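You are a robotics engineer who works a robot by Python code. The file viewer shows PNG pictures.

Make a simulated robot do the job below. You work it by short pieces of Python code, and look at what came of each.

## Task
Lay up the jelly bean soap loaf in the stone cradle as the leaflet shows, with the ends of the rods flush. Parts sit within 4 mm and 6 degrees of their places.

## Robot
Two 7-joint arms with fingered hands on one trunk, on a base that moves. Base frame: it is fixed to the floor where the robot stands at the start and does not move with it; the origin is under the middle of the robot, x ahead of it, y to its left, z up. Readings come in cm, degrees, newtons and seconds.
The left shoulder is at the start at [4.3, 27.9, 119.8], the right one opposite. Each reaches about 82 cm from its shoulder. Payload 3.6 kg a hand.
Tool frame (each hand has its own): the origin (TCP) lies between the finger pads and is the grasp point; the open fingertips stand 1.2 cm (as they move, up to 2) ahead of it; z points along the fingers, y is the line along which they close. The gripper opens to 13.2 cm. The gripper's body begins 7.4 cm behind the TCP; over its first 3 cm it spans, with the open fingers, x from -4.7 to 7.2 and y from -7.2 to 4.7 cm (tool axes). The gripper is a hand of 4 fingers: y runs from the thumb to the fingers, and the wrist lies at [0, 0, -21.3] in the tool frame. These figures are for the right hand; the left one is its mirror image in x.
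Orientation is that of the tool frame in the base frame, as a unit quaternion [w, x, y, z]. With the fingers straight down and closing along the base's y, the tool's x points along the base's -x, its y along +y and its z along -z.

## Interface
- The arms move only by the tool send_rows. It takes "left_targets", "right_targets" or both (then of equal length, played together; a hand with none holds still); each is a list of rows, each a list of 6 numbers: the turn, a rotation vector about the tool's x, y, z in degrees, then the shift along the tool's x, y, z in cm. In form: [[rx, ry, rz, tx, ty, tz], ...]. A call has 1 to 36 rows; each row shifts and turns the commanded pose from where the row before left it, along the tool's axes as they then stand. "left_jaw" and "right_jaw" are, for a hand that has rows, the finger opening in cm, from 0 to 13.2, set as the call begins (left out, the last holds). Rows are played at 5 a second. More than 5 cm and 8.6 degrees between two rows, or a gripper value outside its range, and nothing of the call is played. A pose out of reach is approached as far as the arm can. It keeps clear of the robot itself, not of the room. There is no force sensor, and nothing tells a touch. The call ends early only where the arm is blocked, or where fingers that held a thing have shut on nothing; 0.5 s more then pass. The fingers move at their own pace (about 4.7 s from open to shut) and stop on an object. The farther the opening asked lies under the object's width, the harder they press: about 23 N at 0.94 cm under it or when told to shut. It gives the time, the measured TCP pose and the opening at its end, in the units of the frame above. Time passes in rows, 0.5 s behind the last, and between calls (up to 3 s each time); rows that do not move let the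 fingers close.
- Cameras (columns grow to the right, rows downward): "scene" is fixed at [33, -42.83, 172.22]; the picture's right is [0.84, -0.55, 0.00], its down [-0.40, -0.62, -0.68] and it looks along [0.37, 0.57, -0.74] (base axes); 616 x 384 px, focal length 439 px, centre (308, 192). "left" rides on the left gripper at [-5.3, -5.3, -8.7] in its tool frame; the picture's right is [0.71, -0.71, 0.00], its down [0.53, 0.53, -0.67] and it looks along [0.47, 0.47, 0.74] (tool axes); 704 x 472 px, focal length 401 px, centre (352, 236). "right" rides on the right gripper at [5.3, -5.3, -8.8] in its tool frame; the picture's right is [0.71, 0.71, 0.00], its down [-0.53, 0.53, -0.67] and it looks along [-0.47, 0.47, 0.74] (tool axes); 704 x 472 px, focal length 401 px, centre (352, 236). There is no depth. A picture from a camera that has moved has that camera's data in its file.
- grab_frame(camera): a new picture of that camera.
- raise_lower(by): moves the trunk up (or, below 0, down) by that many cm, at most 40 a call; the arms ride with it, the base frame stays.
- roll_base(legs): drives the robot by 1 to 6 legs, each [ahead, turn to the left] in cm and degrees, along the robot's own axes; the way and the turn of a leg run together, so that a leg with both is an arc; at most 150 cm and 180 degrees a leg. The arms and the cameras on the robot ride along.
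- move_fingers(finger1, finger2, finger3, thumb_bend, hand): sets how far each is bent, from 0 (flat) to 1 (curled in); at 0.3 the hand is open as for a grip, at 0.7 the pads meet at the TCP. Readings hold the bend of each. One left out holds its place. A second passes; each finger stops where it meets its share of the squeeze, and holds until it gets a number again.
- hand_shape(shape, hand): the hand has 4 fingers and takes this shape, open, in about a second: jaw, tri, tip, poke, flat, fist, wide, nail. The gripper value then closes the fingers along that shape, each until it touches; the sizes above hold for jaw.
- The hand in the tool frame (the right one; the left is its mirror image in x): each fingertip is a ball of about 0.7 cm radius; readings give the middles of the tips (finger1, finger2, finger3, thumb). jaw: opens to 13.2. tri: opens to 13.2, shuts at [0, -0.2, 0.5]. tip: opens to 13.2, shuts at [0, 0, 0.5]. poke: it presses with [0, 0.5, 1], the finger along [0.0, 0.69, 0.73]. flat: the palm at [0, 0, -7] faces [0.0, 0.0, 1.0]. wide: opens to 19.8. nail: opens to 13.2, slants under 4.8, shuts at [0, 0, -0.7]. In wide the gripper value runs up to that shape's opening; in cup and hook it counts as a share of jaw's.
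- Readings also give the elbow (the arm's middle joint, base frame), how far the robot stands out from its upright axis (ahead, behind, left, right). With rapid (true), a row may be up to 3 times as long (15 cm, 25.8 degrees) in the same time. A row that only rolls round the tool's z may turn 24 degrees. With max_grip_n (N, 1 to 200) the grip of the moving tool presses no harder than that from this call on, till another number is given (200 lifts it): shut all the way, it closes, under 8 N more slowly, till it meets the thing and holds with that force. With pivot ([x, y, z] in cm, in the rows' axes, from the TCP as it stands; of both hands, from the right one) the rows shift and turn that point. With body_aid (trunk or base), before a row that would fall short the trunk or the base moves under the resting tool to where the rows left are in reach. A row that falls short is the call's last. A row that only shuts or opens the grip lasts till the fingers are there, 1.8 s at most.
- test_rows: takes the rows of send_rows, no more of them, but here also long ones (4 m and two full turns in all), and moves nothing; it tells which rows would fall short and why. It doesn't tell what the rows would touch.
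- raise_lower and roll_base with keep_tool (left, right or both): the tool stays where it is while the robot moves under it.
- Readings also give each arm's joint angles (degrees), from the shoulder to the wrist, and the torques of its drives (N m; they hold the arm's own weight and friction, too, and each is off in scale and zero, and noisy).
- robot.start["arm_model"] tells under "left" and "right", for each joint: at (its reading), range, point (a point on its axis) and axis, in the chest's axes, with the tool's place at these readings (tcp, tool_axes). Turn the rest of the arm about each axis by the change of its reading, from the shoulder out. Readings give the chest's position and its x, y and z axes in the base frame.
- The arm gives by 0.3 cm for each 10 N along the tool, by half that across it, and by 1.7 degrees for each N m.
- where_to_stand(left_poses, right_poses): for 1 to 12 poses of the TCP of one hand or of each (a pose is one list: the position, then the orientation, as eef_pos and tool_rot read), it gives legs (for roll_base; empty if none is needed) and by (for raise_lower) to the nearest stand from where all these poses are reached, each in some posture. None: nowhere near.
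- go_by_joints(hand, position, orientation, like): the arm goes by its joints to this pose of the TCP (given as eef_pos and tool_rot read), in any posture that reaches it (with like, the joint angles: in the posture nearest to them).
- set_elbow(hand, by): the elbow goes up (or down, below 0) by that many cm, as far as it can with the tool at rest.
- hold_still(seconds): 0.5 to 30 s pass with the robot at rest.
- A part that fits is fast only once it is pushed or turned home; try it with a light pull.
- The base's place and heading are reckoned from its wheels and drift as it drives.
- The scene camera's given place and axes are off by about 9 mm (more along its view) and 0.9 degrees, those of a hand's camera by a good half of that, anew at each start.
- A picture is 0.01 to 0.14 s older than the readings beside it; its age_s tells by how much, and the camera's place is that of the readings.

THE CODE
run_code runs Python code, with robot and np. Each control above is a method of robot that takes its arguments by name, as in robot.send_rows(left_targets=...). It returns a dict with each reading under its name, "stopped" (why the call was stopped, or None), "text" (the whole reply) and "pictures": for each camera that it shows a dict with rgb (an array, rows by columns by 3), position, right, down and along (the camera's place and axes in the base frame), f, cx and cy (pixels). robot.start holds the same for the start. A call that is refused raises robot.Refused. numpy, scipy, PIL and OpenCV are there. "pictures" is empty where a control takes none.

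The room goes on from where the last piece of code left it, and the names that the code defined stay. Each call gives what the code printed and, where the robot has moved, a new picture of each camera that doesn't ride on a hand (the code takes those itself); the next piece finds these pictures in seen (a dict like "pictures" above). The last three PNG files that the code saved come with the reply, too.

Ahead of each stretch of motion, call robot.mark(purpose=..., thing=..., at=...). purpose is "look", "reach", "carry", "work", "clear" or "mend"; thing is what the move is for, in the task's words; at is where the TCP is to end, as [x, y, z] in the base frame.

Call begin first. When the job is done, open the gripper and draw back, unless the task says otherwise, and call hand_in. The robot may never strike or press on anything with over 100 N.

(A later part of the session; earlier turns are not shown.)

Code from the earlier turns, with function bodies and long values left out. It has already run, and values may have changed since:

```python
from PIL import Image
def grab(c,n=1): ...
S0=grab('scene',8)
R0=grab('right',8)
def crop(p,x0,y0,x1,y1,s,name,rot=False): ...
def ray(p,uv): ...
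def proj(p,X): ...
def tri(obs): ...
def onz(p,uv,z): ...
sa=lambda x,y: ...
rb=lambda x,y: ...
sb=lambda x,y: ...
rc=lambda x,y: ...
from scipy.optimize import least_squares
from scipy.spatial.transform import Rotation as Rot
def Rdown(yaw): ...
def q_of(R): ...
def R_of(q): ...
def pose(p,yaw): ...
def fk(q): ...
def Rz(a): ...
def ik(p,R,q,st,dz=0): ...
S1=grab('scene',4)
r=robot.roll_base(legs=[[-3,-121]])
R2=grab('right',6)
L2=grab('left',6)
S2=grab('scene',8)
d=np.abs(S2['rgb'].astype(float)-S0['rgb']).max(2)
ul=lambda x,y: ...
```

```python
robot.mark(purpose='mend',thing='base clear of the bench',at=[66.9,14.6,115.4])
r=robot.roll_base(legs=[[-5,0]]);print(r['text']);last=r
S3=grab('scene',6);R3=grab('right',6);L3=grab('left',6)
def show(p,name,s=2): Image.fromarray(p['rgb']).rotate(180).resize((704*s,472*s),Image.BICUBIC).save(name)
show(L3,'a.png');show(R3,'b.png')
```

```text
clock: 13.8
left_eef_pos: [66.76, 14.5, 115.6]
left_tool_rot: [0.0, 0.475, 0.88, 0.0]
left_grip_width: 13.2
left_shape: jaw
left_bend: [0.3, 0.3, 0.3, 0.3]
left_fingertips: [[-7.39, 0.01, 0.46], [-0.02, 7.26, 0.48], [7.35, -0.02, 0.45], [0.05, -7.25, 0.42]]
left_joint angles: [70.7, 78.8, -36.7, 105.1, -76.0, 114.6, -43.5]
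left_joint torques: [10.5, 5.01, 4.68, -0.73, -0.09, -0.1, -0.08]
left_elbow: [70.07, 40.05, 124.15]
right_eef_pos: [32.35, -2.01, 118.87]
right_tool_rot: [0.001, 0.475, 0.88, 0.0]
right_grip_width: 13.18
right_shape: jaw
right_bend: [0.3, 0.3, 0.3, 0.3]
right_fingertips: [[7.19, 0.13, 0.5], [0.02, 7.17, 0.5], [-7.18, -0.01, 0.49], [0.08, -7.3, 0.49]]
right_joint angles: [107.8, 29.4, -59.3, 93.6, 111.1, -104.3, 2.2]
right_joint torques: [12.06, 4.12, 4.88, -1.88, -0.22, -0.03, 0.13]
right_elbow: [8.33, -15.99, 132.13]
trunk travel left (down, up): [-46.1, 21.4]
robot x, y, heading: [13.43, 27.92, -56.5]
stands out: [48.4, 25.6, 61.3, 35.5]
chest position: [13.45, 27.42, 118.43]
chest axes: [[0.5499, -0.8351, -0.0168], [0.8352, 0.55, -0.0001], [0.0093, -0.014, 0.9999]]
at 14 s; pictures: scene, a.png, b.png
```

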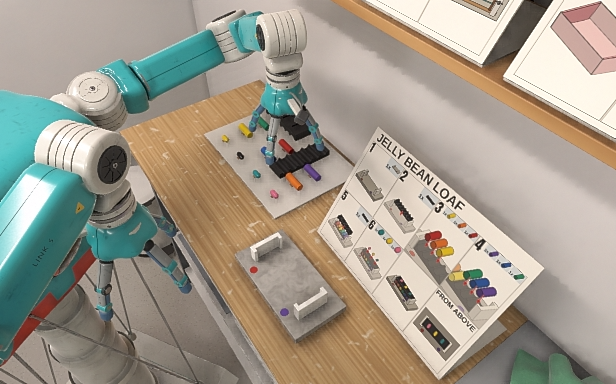

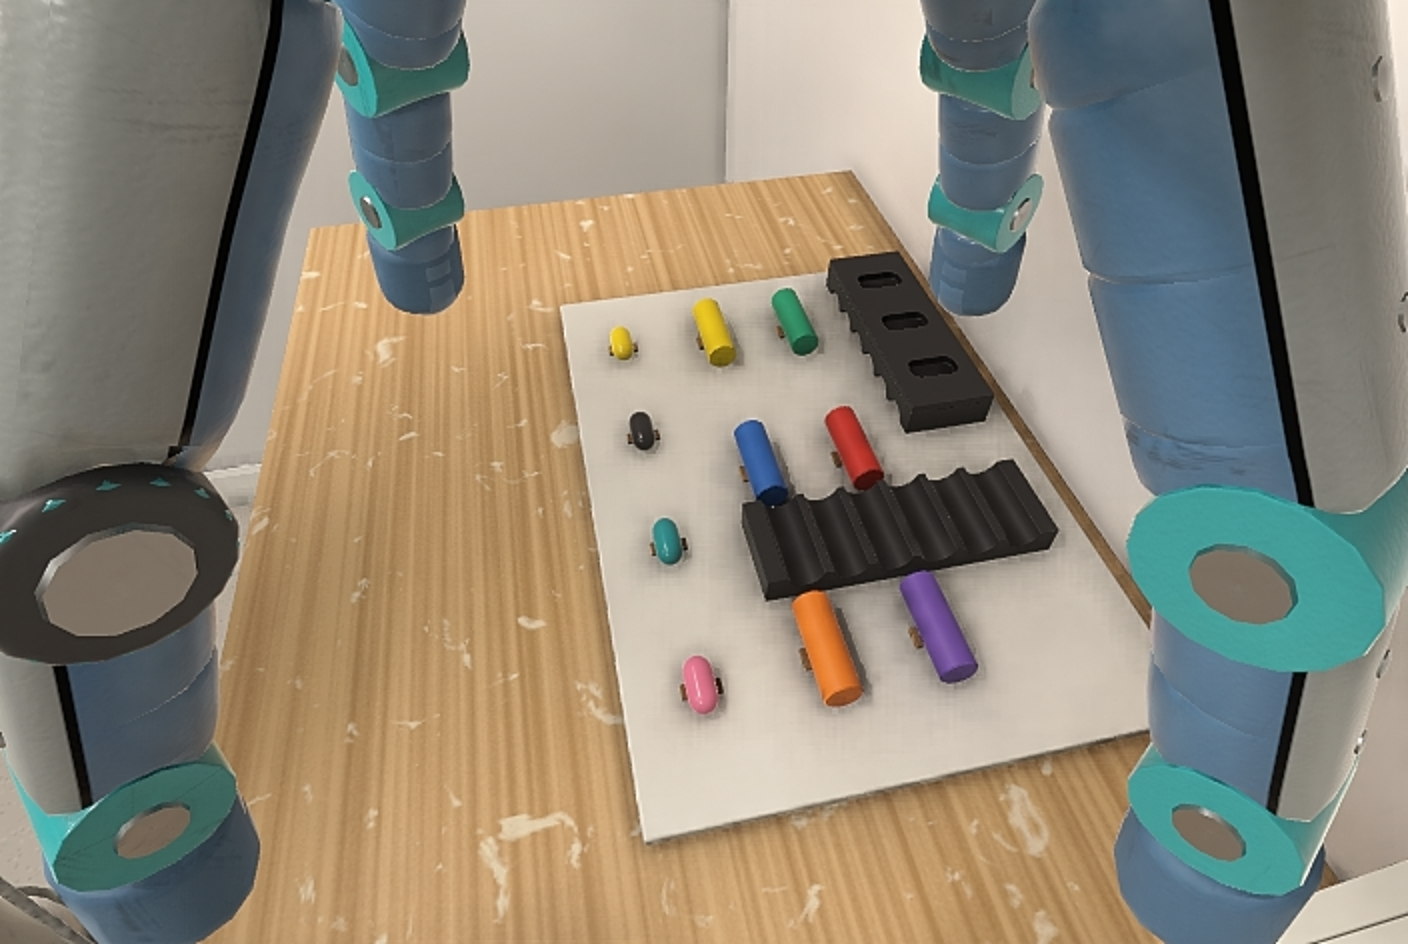

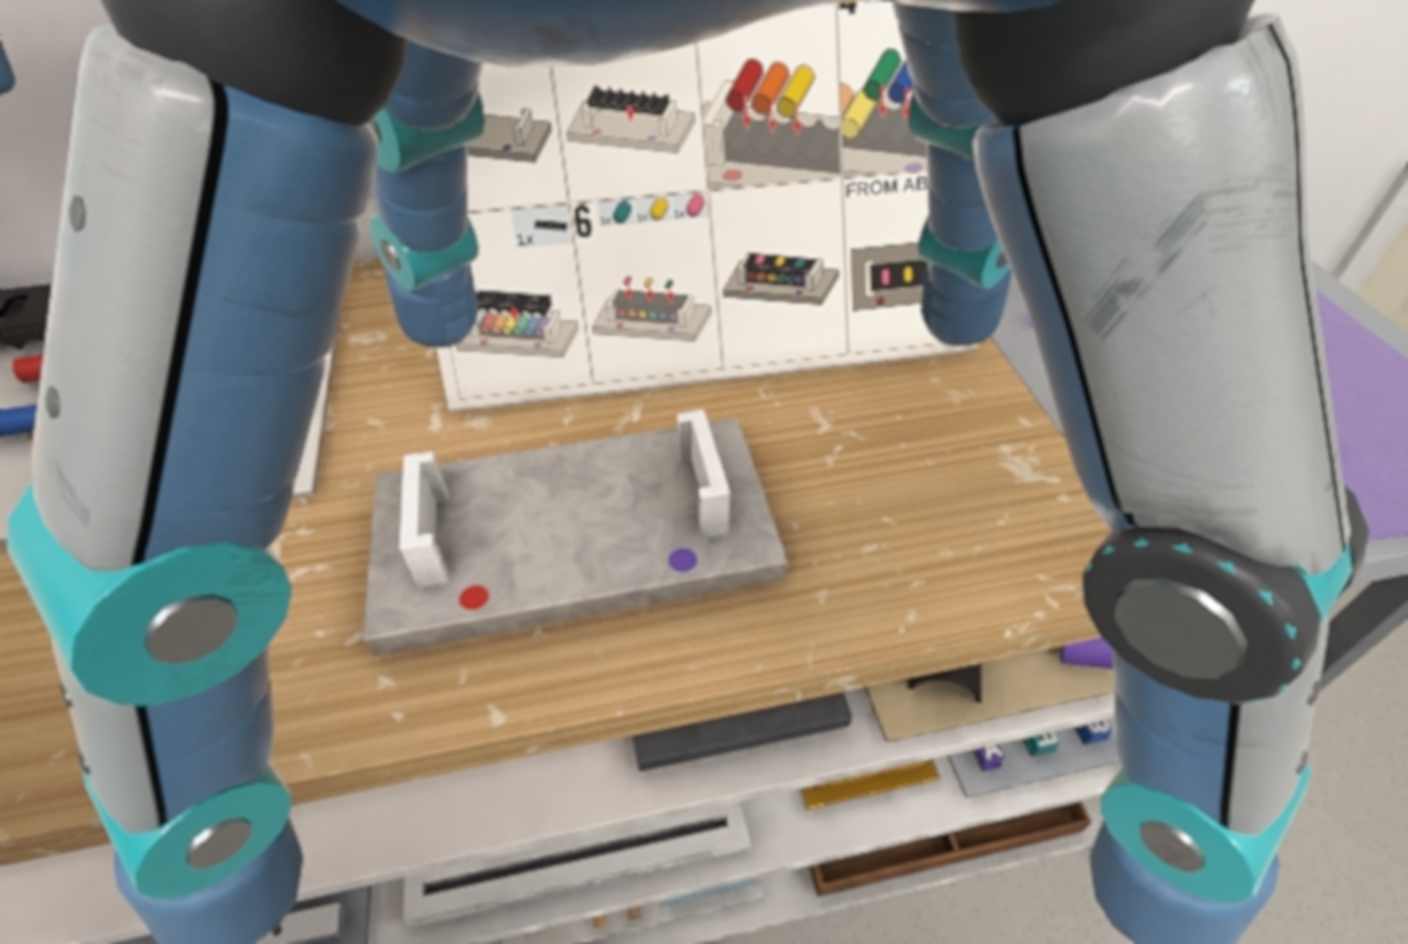

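```python
CMD={'p':np.array(last['left_eef_pos'],float),'R':R_of(last['left_tool_rot'])}
LOG=[]
def plan(wps,v=4.0,acc=1.3,vend=None,rad=4.0,vstart=None):
    # wps: (pos, R or yaw); rounded polyline, eased speed. returns poses
    K=0.55
    Ps=[CMD['p']]+[np.array(w[0],float) for w in wps]
    Rs=[CMD['R']]+[Rdown(w[1]) if np.isscalar(w[1]) else w[1] for w in wps]
    X=[np.r_[p,K*np.degrees(Rot.from_matrix(R@Rs[0].T).as_rotvec())] for p,R in zip(Ps,Rs)]
    D=[X[0]]
    for i in range(1,len(X)-1):
        a,b,c=X[i-1],X[i],X[i+1];la=np.linalg.norm(a-b);lc=np.linalg.norm(c-b)
        A=b+(a-b)*min(rad/la,.5);C=b+(c-b)*min(rad/lc,.5)
        D+=[(1-t)**2*A+2*t*(1-t)*b+t*t*C for t in np.linspace(0,1,15)]
    D=np.array(D+[X[-1]]);dd=np.diff(D,axis=0)
    s=np.r_[0,np.cumsum(np.maximum(np.linalg.norm(dd[:,:3],axis=1),np.linalg.norm(dd[:,3:],axis=1))+1e-9)]
    L=s[-1];g=np.linspace(0,L,2001);gm=(g[1:]+g[:-1])/2
    a0=vstart or acc;a1=vend or acc
    vel=np.minimum(v,np.minimum(np.sqrt(2*a0*gm),np.sqrt(2*a1*(L-gm))))
    T=np.r_[0,np.cumsum(np.diff(g)/vel)];n=max(1,int(np.ceil(T[-1])))
    sk=np.interp(np.arange(1,n+1)*T[-1]/n,T,g)
    Y=np.stack([np.interp(sk,s,D[:,j]) for j in range(6)],1)
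    return [(y[:3],Rot.from_rotvec(np.radians(y[3:]/K)).as_matrix()@Rs[0]) for y in Y]
def rows_of(poses):
    p,R=CMD['p'],CMD['R'];rows=[]
    for p2,R2_ in poses:
        rows.append([float(x) for x in np.r_[np.degrees(Rot.from_matrix(R.T@R2_).as_rotvec()),R.T@(p2-p)]]);p,R=p2,R2_
    return rows
def yaw_of(R): return np.degrees(np.arctan2(-R[0,1],R[1,1]))
def report(r):
    p=np.array(r['left_eef_pos']);R=R_of(r['left_tool_rot'])
    print('t',r['clock'],'pos',p,'yaw %.1f'%yaw_of(R),'err',p-CMD['p'],np.degrees(Rot.from_matrix(R@CMD['R'].T).as_rotvec()),'grip',r['left_grip_width'],'stop',r['stopped'])
    print('   q',r['left_joint angles'],'tips',r['left_fingertips'],'elbow',r['left_elbow'])
def go(wps,jaw=None,force=None,hold=0,**kw):
    global last
    poses=plan(wps,**kw) if wps else []
    rows=rows_of(poses)+[[0.]*6]*hold
    assert len(rows)<=36,len(rows)
    a={'left_targets':rows}
    if jaw is not None:a['left_jaw']=float(jaw)
    if force is not None:a['max_grip_n']=force
    r=robot.send_rows(**a);last=r
    if r['stopped']:
        print(r['text']);CMD['p']=np.array(r['left_eef_pos'],float);CMD['R']=R_of(r['left_tool_rot'])
    elif poses: CMD['p'],CMD['R']=poses[-1]
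    LOG.append((CMD['p'].copy(),CMD['R'].copy(),{k:v for k,v in r.items() if k!='pictures'}))
    report(r);return r
V={}
def snap(name,n=5):
    p=grab('left',n);p['tp']=np.array(last['left_eef_pos'],float);p['tR']=R_of(last['left_tool_rot']);p['cp']=CMD['p'].copy();p['cR']=CMD['R'].copy();p['tips']=np.array(last['left_fingertips']);V[name]=p;return p
snap('v0')
w=[((80,28,104),-45)]
print(robot.test_rows(left_targets=rows_of(plan(w+[((81.5,32,92),-45)])))['text'])
robot.mark(purpose='reach',thing='grooved base slab',at=[81.5,32.2,90.8])
r=go(w,jaw=9.8);print(r['text'],r['pictures'].keys())
show(snap('v1'),'a.png')
for k in V:
    p=V[k];print(p['tR'].T@(p['position']-p['tp']),(p['tR'].T@np.array([p['right'],p['down'],p['along']]).T).T.round(4).tolist())
```

```text
every row is in reach
left fingertips at the last pose, as now bent (base frame): [[86.7, 26.8, 91.5], [86.7, 37.1, 91.5], [76.4, 37.1, 91.5], [76.4, 26.8, 91.5]]
t 16.6 pos [ 80.16  27.74 104.  ] yaw -45.3 err [ 0.16 -0.26  0.  ] [ 0.09  0.21 -0.28] grip 9.65 stop None
   q [47.7, 105.2, -49.2, 98.9, -74.5, 84.8, -69.0] tips [[-5.51, 0.02, 0.45], [0.01, 5.47, 0.53], [5.47, -0.02, 0.4], [0.05, -5.54, 0.53]] elbow [66.18, 53.38, 127.44]
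clock: 16.6
left_eef_pos: [80.16, 27.74, 104.0]
left_tool_rot: [-0.002, 0.385, 0.923, 0.0]
left_grip_width: 9.65
left_shape: jaw
left_bend: [0.4, 0.4, 0.4, 0.41]
left_fingertips: [[-5.51, 0.02, 0.45], [0.01, 5.47, 0.53], [5.47, -0.02, 0.4], [0.05, -5.54, 0.53]]
left_joint angles: [47.7, 105.2, -49.2, 98.9, -74.5, 84.8, -69.0]
left_joint torques: [7.33, 9.1, 5.4, -1.13, 0.11, 0.07, -0.01]
left_elbow: [66.18, 53.38, 127.44]
right_eef_pos: [32.48, -2.12, 118.8]
right_tool_rot: [0.0, 0.475, 0.88, 0.001]
right_grip_width: 13.18
right_shape: jaw
right_bend: [0.3, 0.3, 0.3, 0.3]
right_fingertips: [[7.19, 0.13, 0.5], [0.02, 7.17, 0.5], [-7.18, -0.01, 0.49], [0.08, -7.3, 0.49]]
right_joint angles: [107.8, 29.4, -59.3, 93.5, 111.1, -104.3, 2.1]
right_joint torques: [12.39, 3.97, 5.04, -1.84, -0.06, -0.05, 0.14]
right_elbow: [8.33, -15.99, 132.13]
left joints allow a turn about the tool's z of: [100.0, -240.0]
trunk travel left (down, up): [-46.1, 21.4]
robot x, y, heading: [13.43, 27.92, -56.5]
stands out: [45.5, 25.0, 64.5, 35.5]
chest position: [13.55, 27.27, 118.4]
chest axes: [[0.5498, -0.8351, -0.0187], [0.8352, 0.5499, -0.0001], [0.0103, -0.0156, 0.9998]] dict_keys([])
[-5.29 -5.37 -8.7 ] [[0.7065, -0.7077, -0.0004], [0.5265, 0.526, -0.6679], [0.4728, 0.4716, 0.7442]]
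[-5.28 -5.22 -8.82] [[0.7065, -0.7077, -0.003], [0.5259, 0.5278, -0.667], [0.4736, 0.4696, 0.7451]]
at 17 s; pictures: scene, a.png
```

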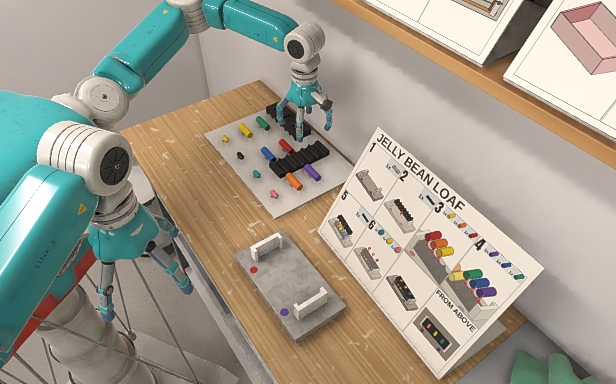

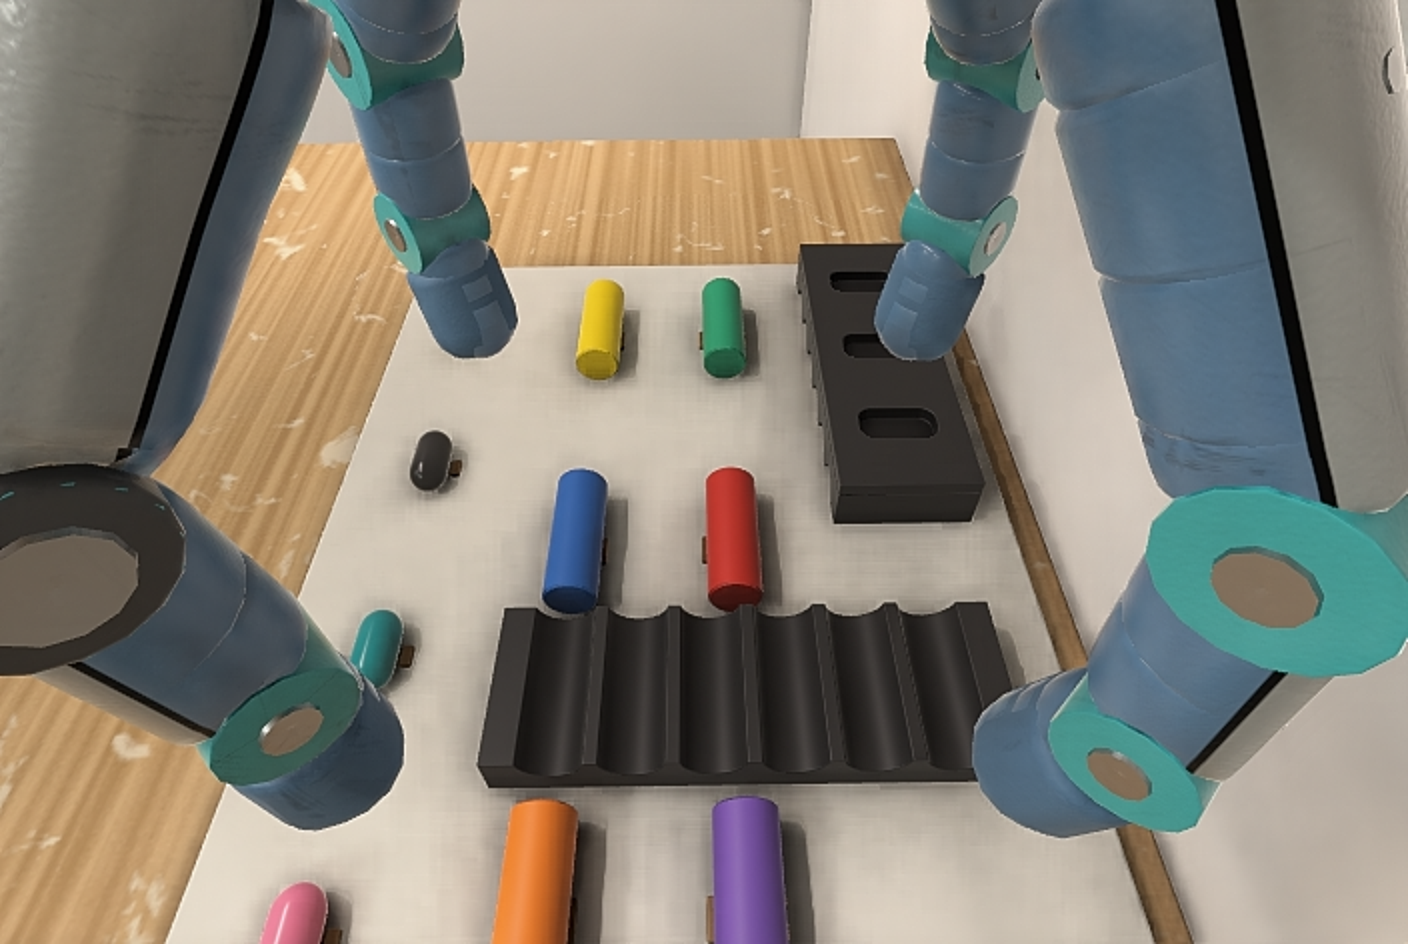

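```python
from PIL import ImageDraw
def zoom(p,x0,y0,x1,y1,s,name=None,gam=1.0,lines=None,cam=None):
    # coordinates in the upright (rotated) picture at 1x
    a=p['rgb'][::-1,::-1][y0:y1,x0:x1]/255.
    im=Image.fromarray((a**gam*255).astype(np.uint8)).resize(((x1-x0)*s,(y1-y0)*s),Image.BICUBIC)
    if lines is not None:
        d=ImageDraw.Draw(im)
        for l in lines:
            uv=(np.array([704,472])-proj(cam or p,np.array(l))-[x0,y0])*s
            d.line([tuple(u) for u in uv],fill=(0,255,0),width=1)
    if name: im.save(name)
    return im
zoom(V['v0'],350,115,550,315,7,'a.png',.6)
zoom(V['v1'],225,110,525,410,5,'b.png',.6)
ims=[zoom(V[k],x-30,y-30,x+30,y+30,6) for k,x,y in [('v0',76,416),('v0',604,416),('v0',185,105),('v0',510,106),('v1',145,365),('v1',560,386),('v1',198,117),('v1',497,118)]]
W=Image.new('RGB',(1440,720))
for i,im in enumerate(ims):W.paste(im,(360*(i%4),360*(i//4)))
W.save('c.png')
```

```text
at 17 s; pictures: a.png, b.png, c.png
```

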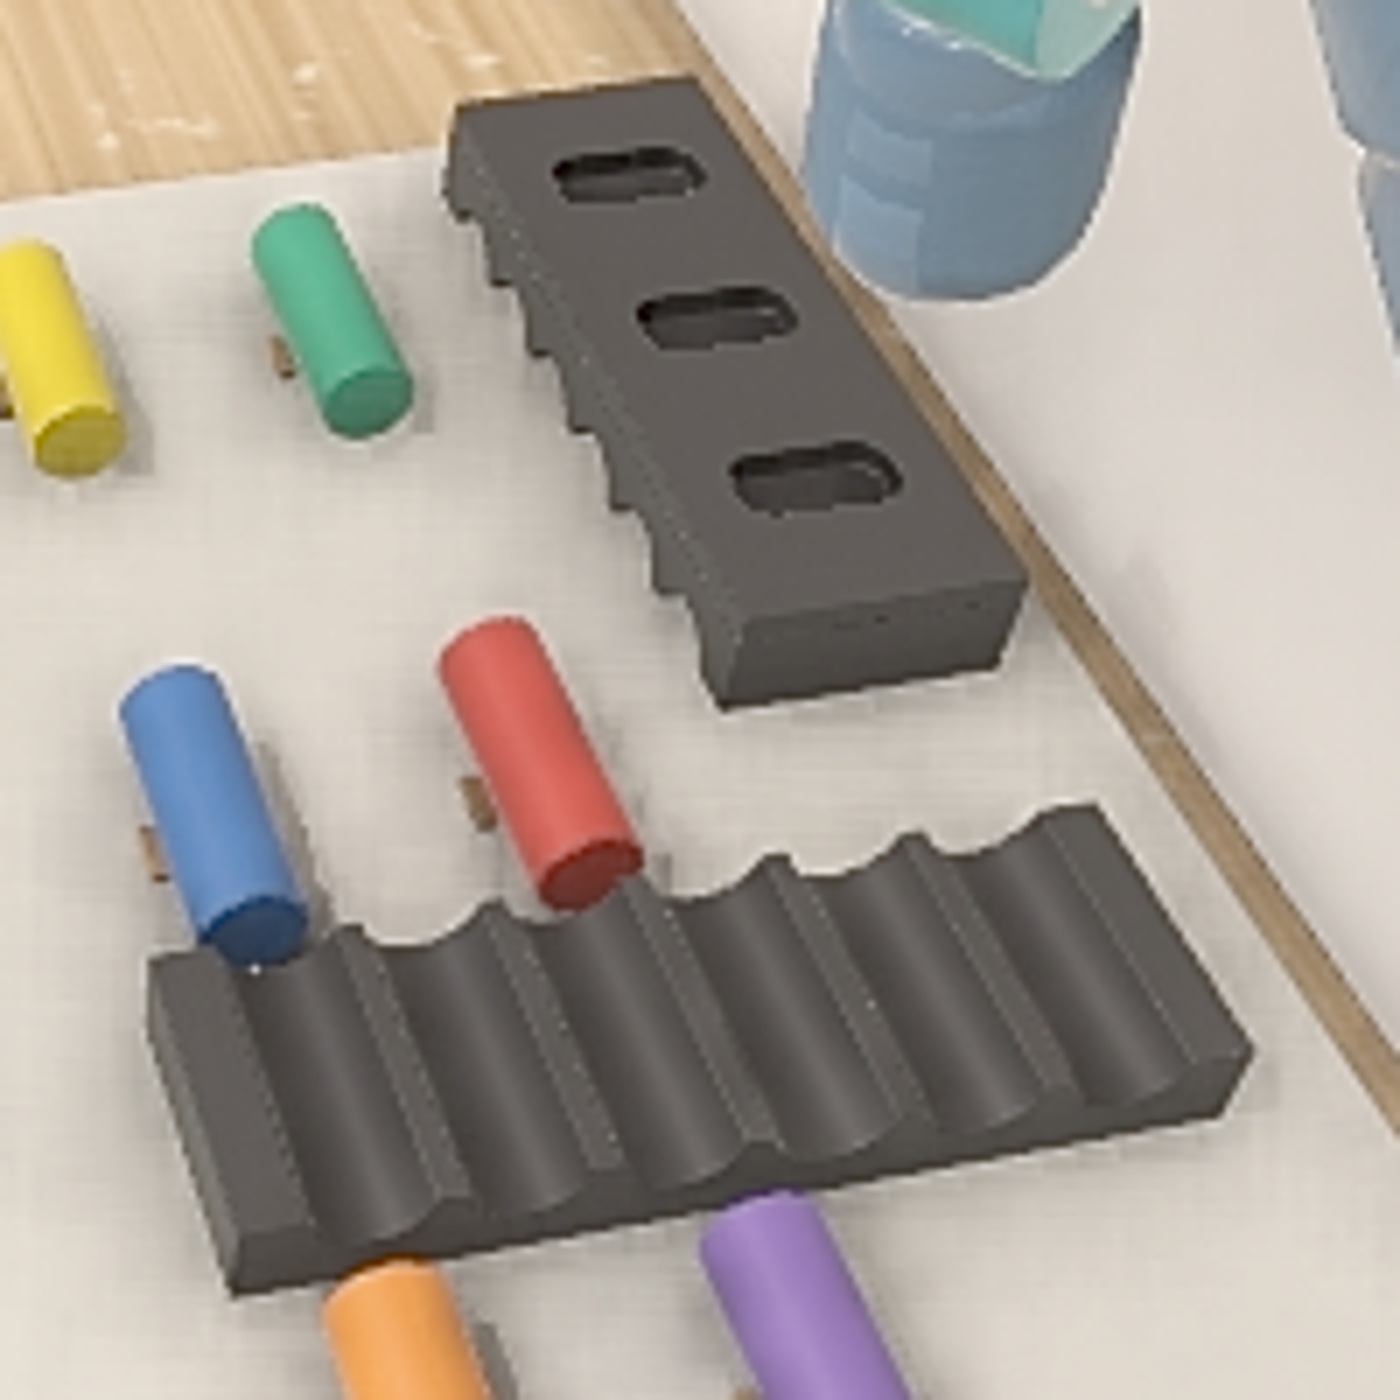

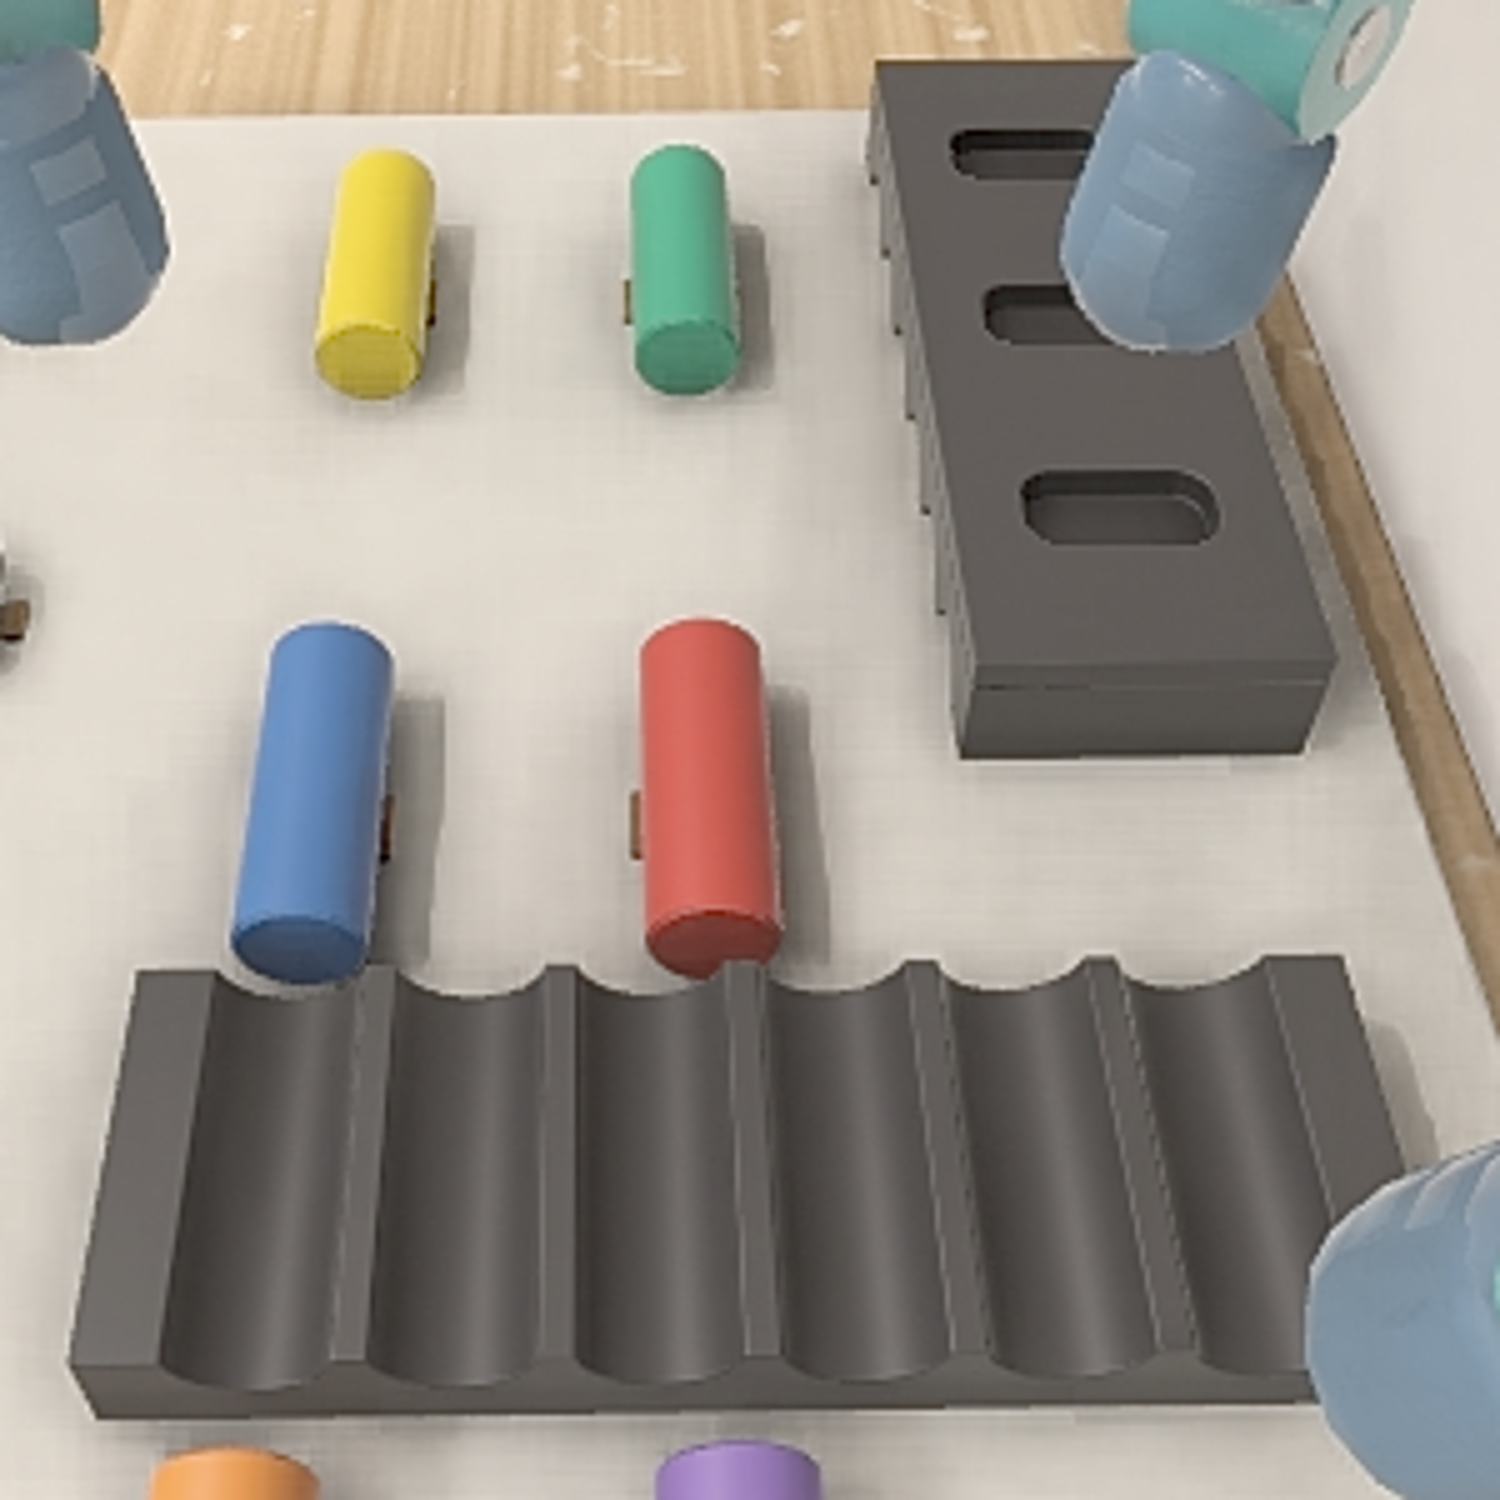

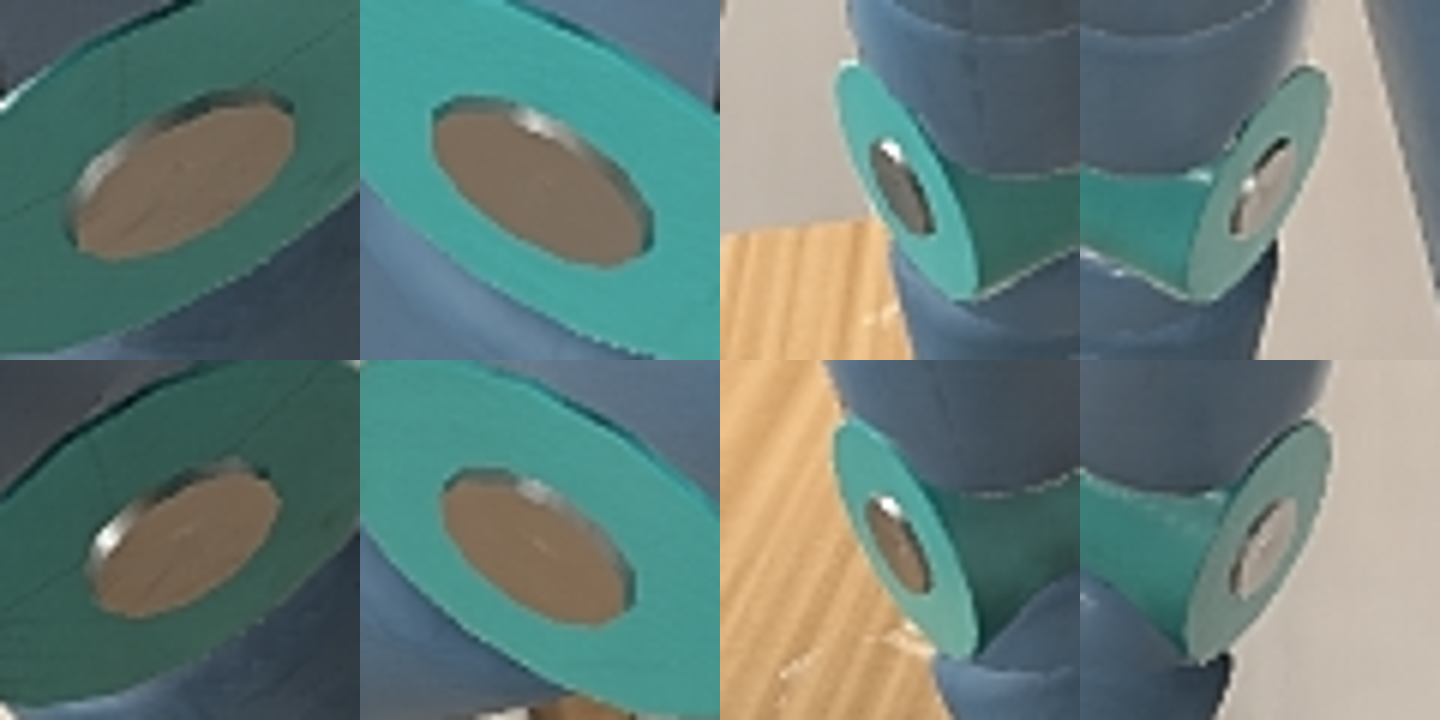

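```python
U=lambda x0,y0,s:(lambda x,y:np.array([704-(x0+x/s),472-(y0+y/s)]))
CT=np.array([-5.3,-5.3,-8.75])
al=np.array([.4725,.4725,.744]);al/=np.linalg.norm(al);ri=np.array([1,-1,0])/2**.5;CR=np.array([ri,np.cross(al,ri),al]).T
def toolpose(p):
    Rc=np.array([p['right'],p['down'],p['along']]).T
    Ra=Rot.from_matrix(Rc@CR.T);Rm=Rot.concatenate([Ra,Rot.from_matrix(p['tR'])]).mean().as_matrix()
    return (p['position']-Rm@CT+p['tp'])/2,Rm
PAR={};PRI={};OBS=[]
def par(n,v,s=None):
    PAR[n]=np.atleast_1d(np.array(v,float))
    if s is not None: PRI[n]=(PAR[n].copy(),np.array(s,float))
par('mt',[0,0,0],.35);par('mr',[0,0,0],.4)
def addview(k):
    V[k]['T']=toolpose(V[k]);par('dt_'+k,[0,0,0],.04);par('dr_'+k,[0,0,0],.07)
rv=lambda d:Rot.from_rotvec(np.radians(d)).as_matrix()
def tpose(k,Q=None):
    Q=Q or PAR;t,R=V[k]['T'];return t+Q['dt_'+k],rv(Q['dr_'+k])@R
def cam(k,Q=None):
    Q=Q or PAR
    t,R=(np.zeros(3),np.eye(3)) if k=='tool' else tpose(k,Q)
    Rc=R@rv(Q['mr'])@CR
    return dict(position=t+R@(CT+Q['mt']),right=Rc[:,0],down=Rc[:,1],along=Rc[:,2],f=400.6,cx=352.,cy=236.)
def ob(k,fn,uv,s=.5,tag=''): OBS.append((k,fn,np.array(uv,float),s,tag))
def solve(free=None,verbose=True):
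    names=free or list(PAR);ix=np.cumsum([0]+[len(PAR[n]) for n in names])
    def un(x):
        Q=dict(PAR);Q.update({n:x[ix[i]:ix[i+1]] for i,n in enumerate(names)});return Q
    def f(x):
        Q=un(x);C={k:cam(k,Q) for k in set(o[0] for o in OBS)}
        return np.concatenate([((proj(C[k],fn(Q))-uv)/s).ravel() for k,fn,uv,s,t in OBS]+[(Q[n]-m)/s for n,(m,s) in PRI.items()]+[e(Q,C) for e in EXTRA])
    s=least_squares(f,np.concatenate([PAR[n] for n in names]),loss='soft_l1',f_scale=2)
    PAR.update(un(s.x));sd=np.sqrt(np.diag(np.linalg.pinv(s.jac.T@s.jac)))
    if verbose:
        print('rms',np.sqrt(np.mean(s.fun**2)))
        for i,n in enumerate(names):
            if not n.startswith(('dt_','dr_','_')):print(n,PAR[n],'+-',sd[ix[i]:ix[i+1]])
        for k,fn,uv,sg,t in OBS:
            e=proj(cam(k),fn(PAR))-uv
            if np.abs(e).max()>2.2*sg:print('  out',k,t,e)
EXTRA=[]
addview('v0');addview('v1')
par('zm',88.7);par('B',[81.5,32.2,0]);par('T',[87,48,90]);par('LW',[16,5]);par('h',[1.5,2.2])
def loc(o,a,b,z): 
    c,s=np.cos(np.radians(o[2])),np.sin(np.radians(o[2]));return np.array([o[0]+c*a-s*b,o[1]+s*a+c*b,z])
Bc=lambda a,b,t:(lambda Q:loc(Q['B'],a*Q['LW'][0]/2,b*Q['LW'][1]/2,Q['zm'][0]+t*Q['h'][0]))
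Tc=lambda a,b,t:(lambda Q:loc(Q['T'],a*Q['LW'][0]/2,b*Q['LW'][1]/2,Q['zm'][0]+t*Q['h'][1]))
u0=U(350,115,7);u1=U(225,110,5)
for c,xy in [((-1,1,1),(148,958)),((1,1,1),(1096,802)),((1,-1,1),(1255,1046)),((1,-1,0),(1221,1117)),((-1,-1,0),(232,1298)),((-1,-1,1),(240,1234))]: ob('v0',Bc(*c),u0(*xy),tag=('B',c))
for c,xy in [((-1,1,1),(137,969)),((1,1,1),(1342,955)),((-1,-1,0),(97,1419)),((-1,-1,1),(68,1364))]: ob('v1',Bc(*c),u1(*xy),tag=('B',c))
ob('v1',Bc(0,-1,1),u1(762,1356));ob('v1',Bc(0,1,1),u1(743,961))
for c,xy in [((1,1,1),(457,102)),((1,-1,1),(696,75)),((-1,-1,1),(1029,578)),((-1,-1,0),(997,668)),((-1,1,0),(720,712)),((-1,1,1),(744,620)),((0,0,1),(718,318))]: ob('v0',Tc(*c),u0(*xy),tag=('T',c))
for c,xy in [((1,1,1),(876,61)),((-1,-1,1),(1337,659)),((-1,-1,0),(1302,754)),((-1,1,0),(961,758)),((-1,1,1),(977,662))]: ob('v1',Tc(*c),u1(*xy),tag=('T',c))
for n,a,b in [('green',(367,397),(687,357)),('yellow',(78,441),(368,360)),('blue',(252,931),(299,949))]:
    par('e_'+n,[78,45,89.7]);ob('v0',lambda Q,n=n:Q['e_'+n],u0(*a),tag=n);ob('v1',lambda Q,n=n:Q['e_'+n],u1(*b),tag=n)
par('tabFL',[92,72,88.3]);ob('v0',lambda Q:Q['tabFL'],ul(851,170),.8);ob('v1',lambda Q:Q['tabFL'],ul(895,138),.8)
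par('sw',.8,.2);par('s0',[7.3,-1.3]);par('s1',[6.5,-1.])
F=lambda n,i:(lambda Q:np.array({1:[-Q[n][0],-Q['sw'][0],Q[n][1]],3:[Q[n][0],-Q['sw'][0],Q[n][1]],2:[-Q['sw'][0],Q[n][0],Q[n][1]]}[i]))
for n,i,c,xy in [('s0',1,(604,416),(540-360,189)),('s0',3,(185,105),(899-720,191)),('s0',2,(510,106),(1266-1080,193)),('s1',1,(560,386),(535-360,555-360)),('s1',3,(198,117),(897-720,548-360)),('s1',2,(497,118),(1268-1080,552-360))]:
    ob('tool',F(n,i),U(c[0]-30,c[1]-30,6)(*xy),.8,(n,i))
solve()
def ball(c,C,r=.7):
    d=c-C['position'];d/=np.linalg.norm(d);a=np.cross(d,[0,0,1.]);a/=np.linalg.norm(a);b=np.cross(d,a)
    return [c+r*(a*np.cos(t)+b*np.sin(t)) for t in np.linspace(0,2*np.pi,40)]
for k,n in (('v0','a.png'),('v1','b.png')):
    C=cam('tool');zoom(V[k],0,0,704,472,2,n,lines=[ball(t,C) for t in V[k]['tips']],cam=C)
```

```text
rms 0.31685972879164387
mt [-0.19  0.03 -0.  ] +- [0.22 0.23 0.35]
mr [-0.1  -0.07 -0.19] +- [0.12 0.13 0.11]
zm [87.27] +- [0.38]
B [81.8  32.57  0.61] +- [0.07 0.3  0.17]
T [88.25 48.71 90.51] +- [0.1  0.3  0.18]
LW [16.72  5.53] +- [0.09 0.03]
h [1.76 2.33] +- [0.05 0.04]
e_green [81.3  49.32 88.14] +- [0.1  0.39 0.44]
e_yellow [75.28 49.22 88.15] +- [0.09 0.36 0.42]
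e_blue [75.43 36.15 88.15] +- [0.07 0.31 0.4 ]
tabFL [94.05 76.4  86.08] +- [0.41 1.26 0.73]
sw [0.71] +- [0.04]
s0 [ 6.89 -1.77] +- [0.28 0.46]
s1 [ 6.15 -1.66] +- [0.25 0.46]
at 17 s; pictures: a.png, b.png
```

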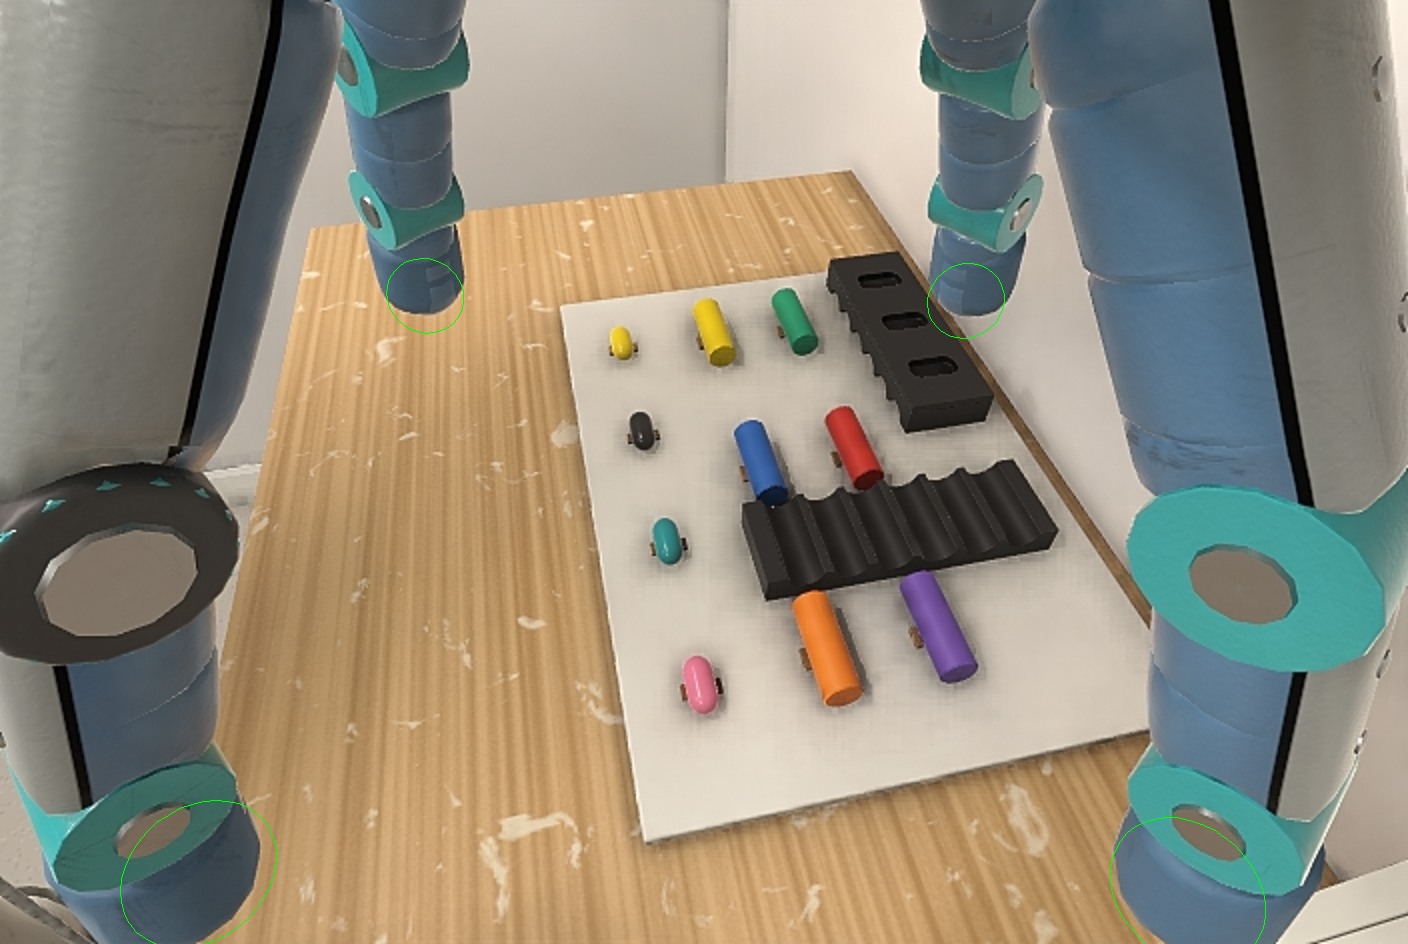

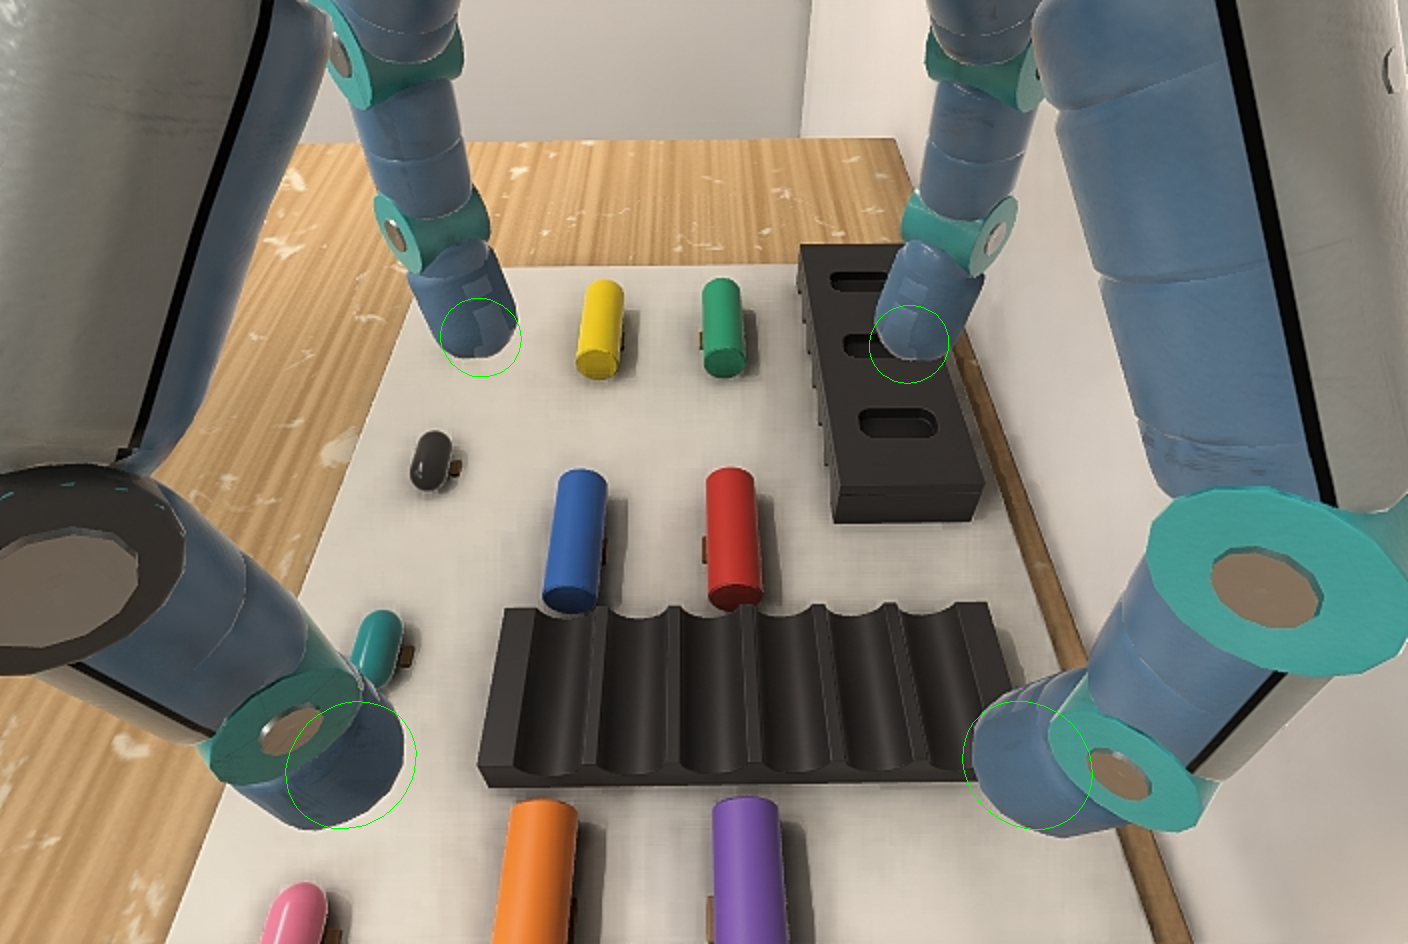

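```python
r=go([((82.8,32.5,94.5),-44.2)],jaw=10.4,v=3)
p=snap('v2');addview('v2')
def box(fn):
    t=[fn(a,b,1)(PAR) for a,b in((-1,-1),(1,-1),(1,1),(-1,1),(-1,-1))];b_=[fn(a,b,0)(PAR) for a,b in((-1,-1),(1,-1),(1,1),(-1,1),(-1,-1))]
    return [t,b_]+[[x,y] for x,y in zip(t,b_)]
zoom(p,0,0,704,472,2,'a.png',.7,box(Bc)+box(Tc),cam('v2'))
zoom(p,90,0,370,400,4,'b.png',.6)
zoom(p,330,0,610,400,4,'c.png',.6)
```

```text
t 18.3 pos [82.82 32.53 94.52] yaw -44.3 err [0.02 0.03 0.02] [-0.11  0.04 -0.11] grip 10.15 stop None
   q [36.1, 105.2, -56.4, 95.5, -75.4, 67.4, -76.5] tips [[-5.81, 0.01, 0.6], [-0.07, 5.85, 0.58], [5.82, -0.04, 0.59], [-0.01, -5.78, 0.54]] elbow [66.06, 53.61, 126.16]
at 18 s; pictures: scene, a.png, b.png, c.png
```

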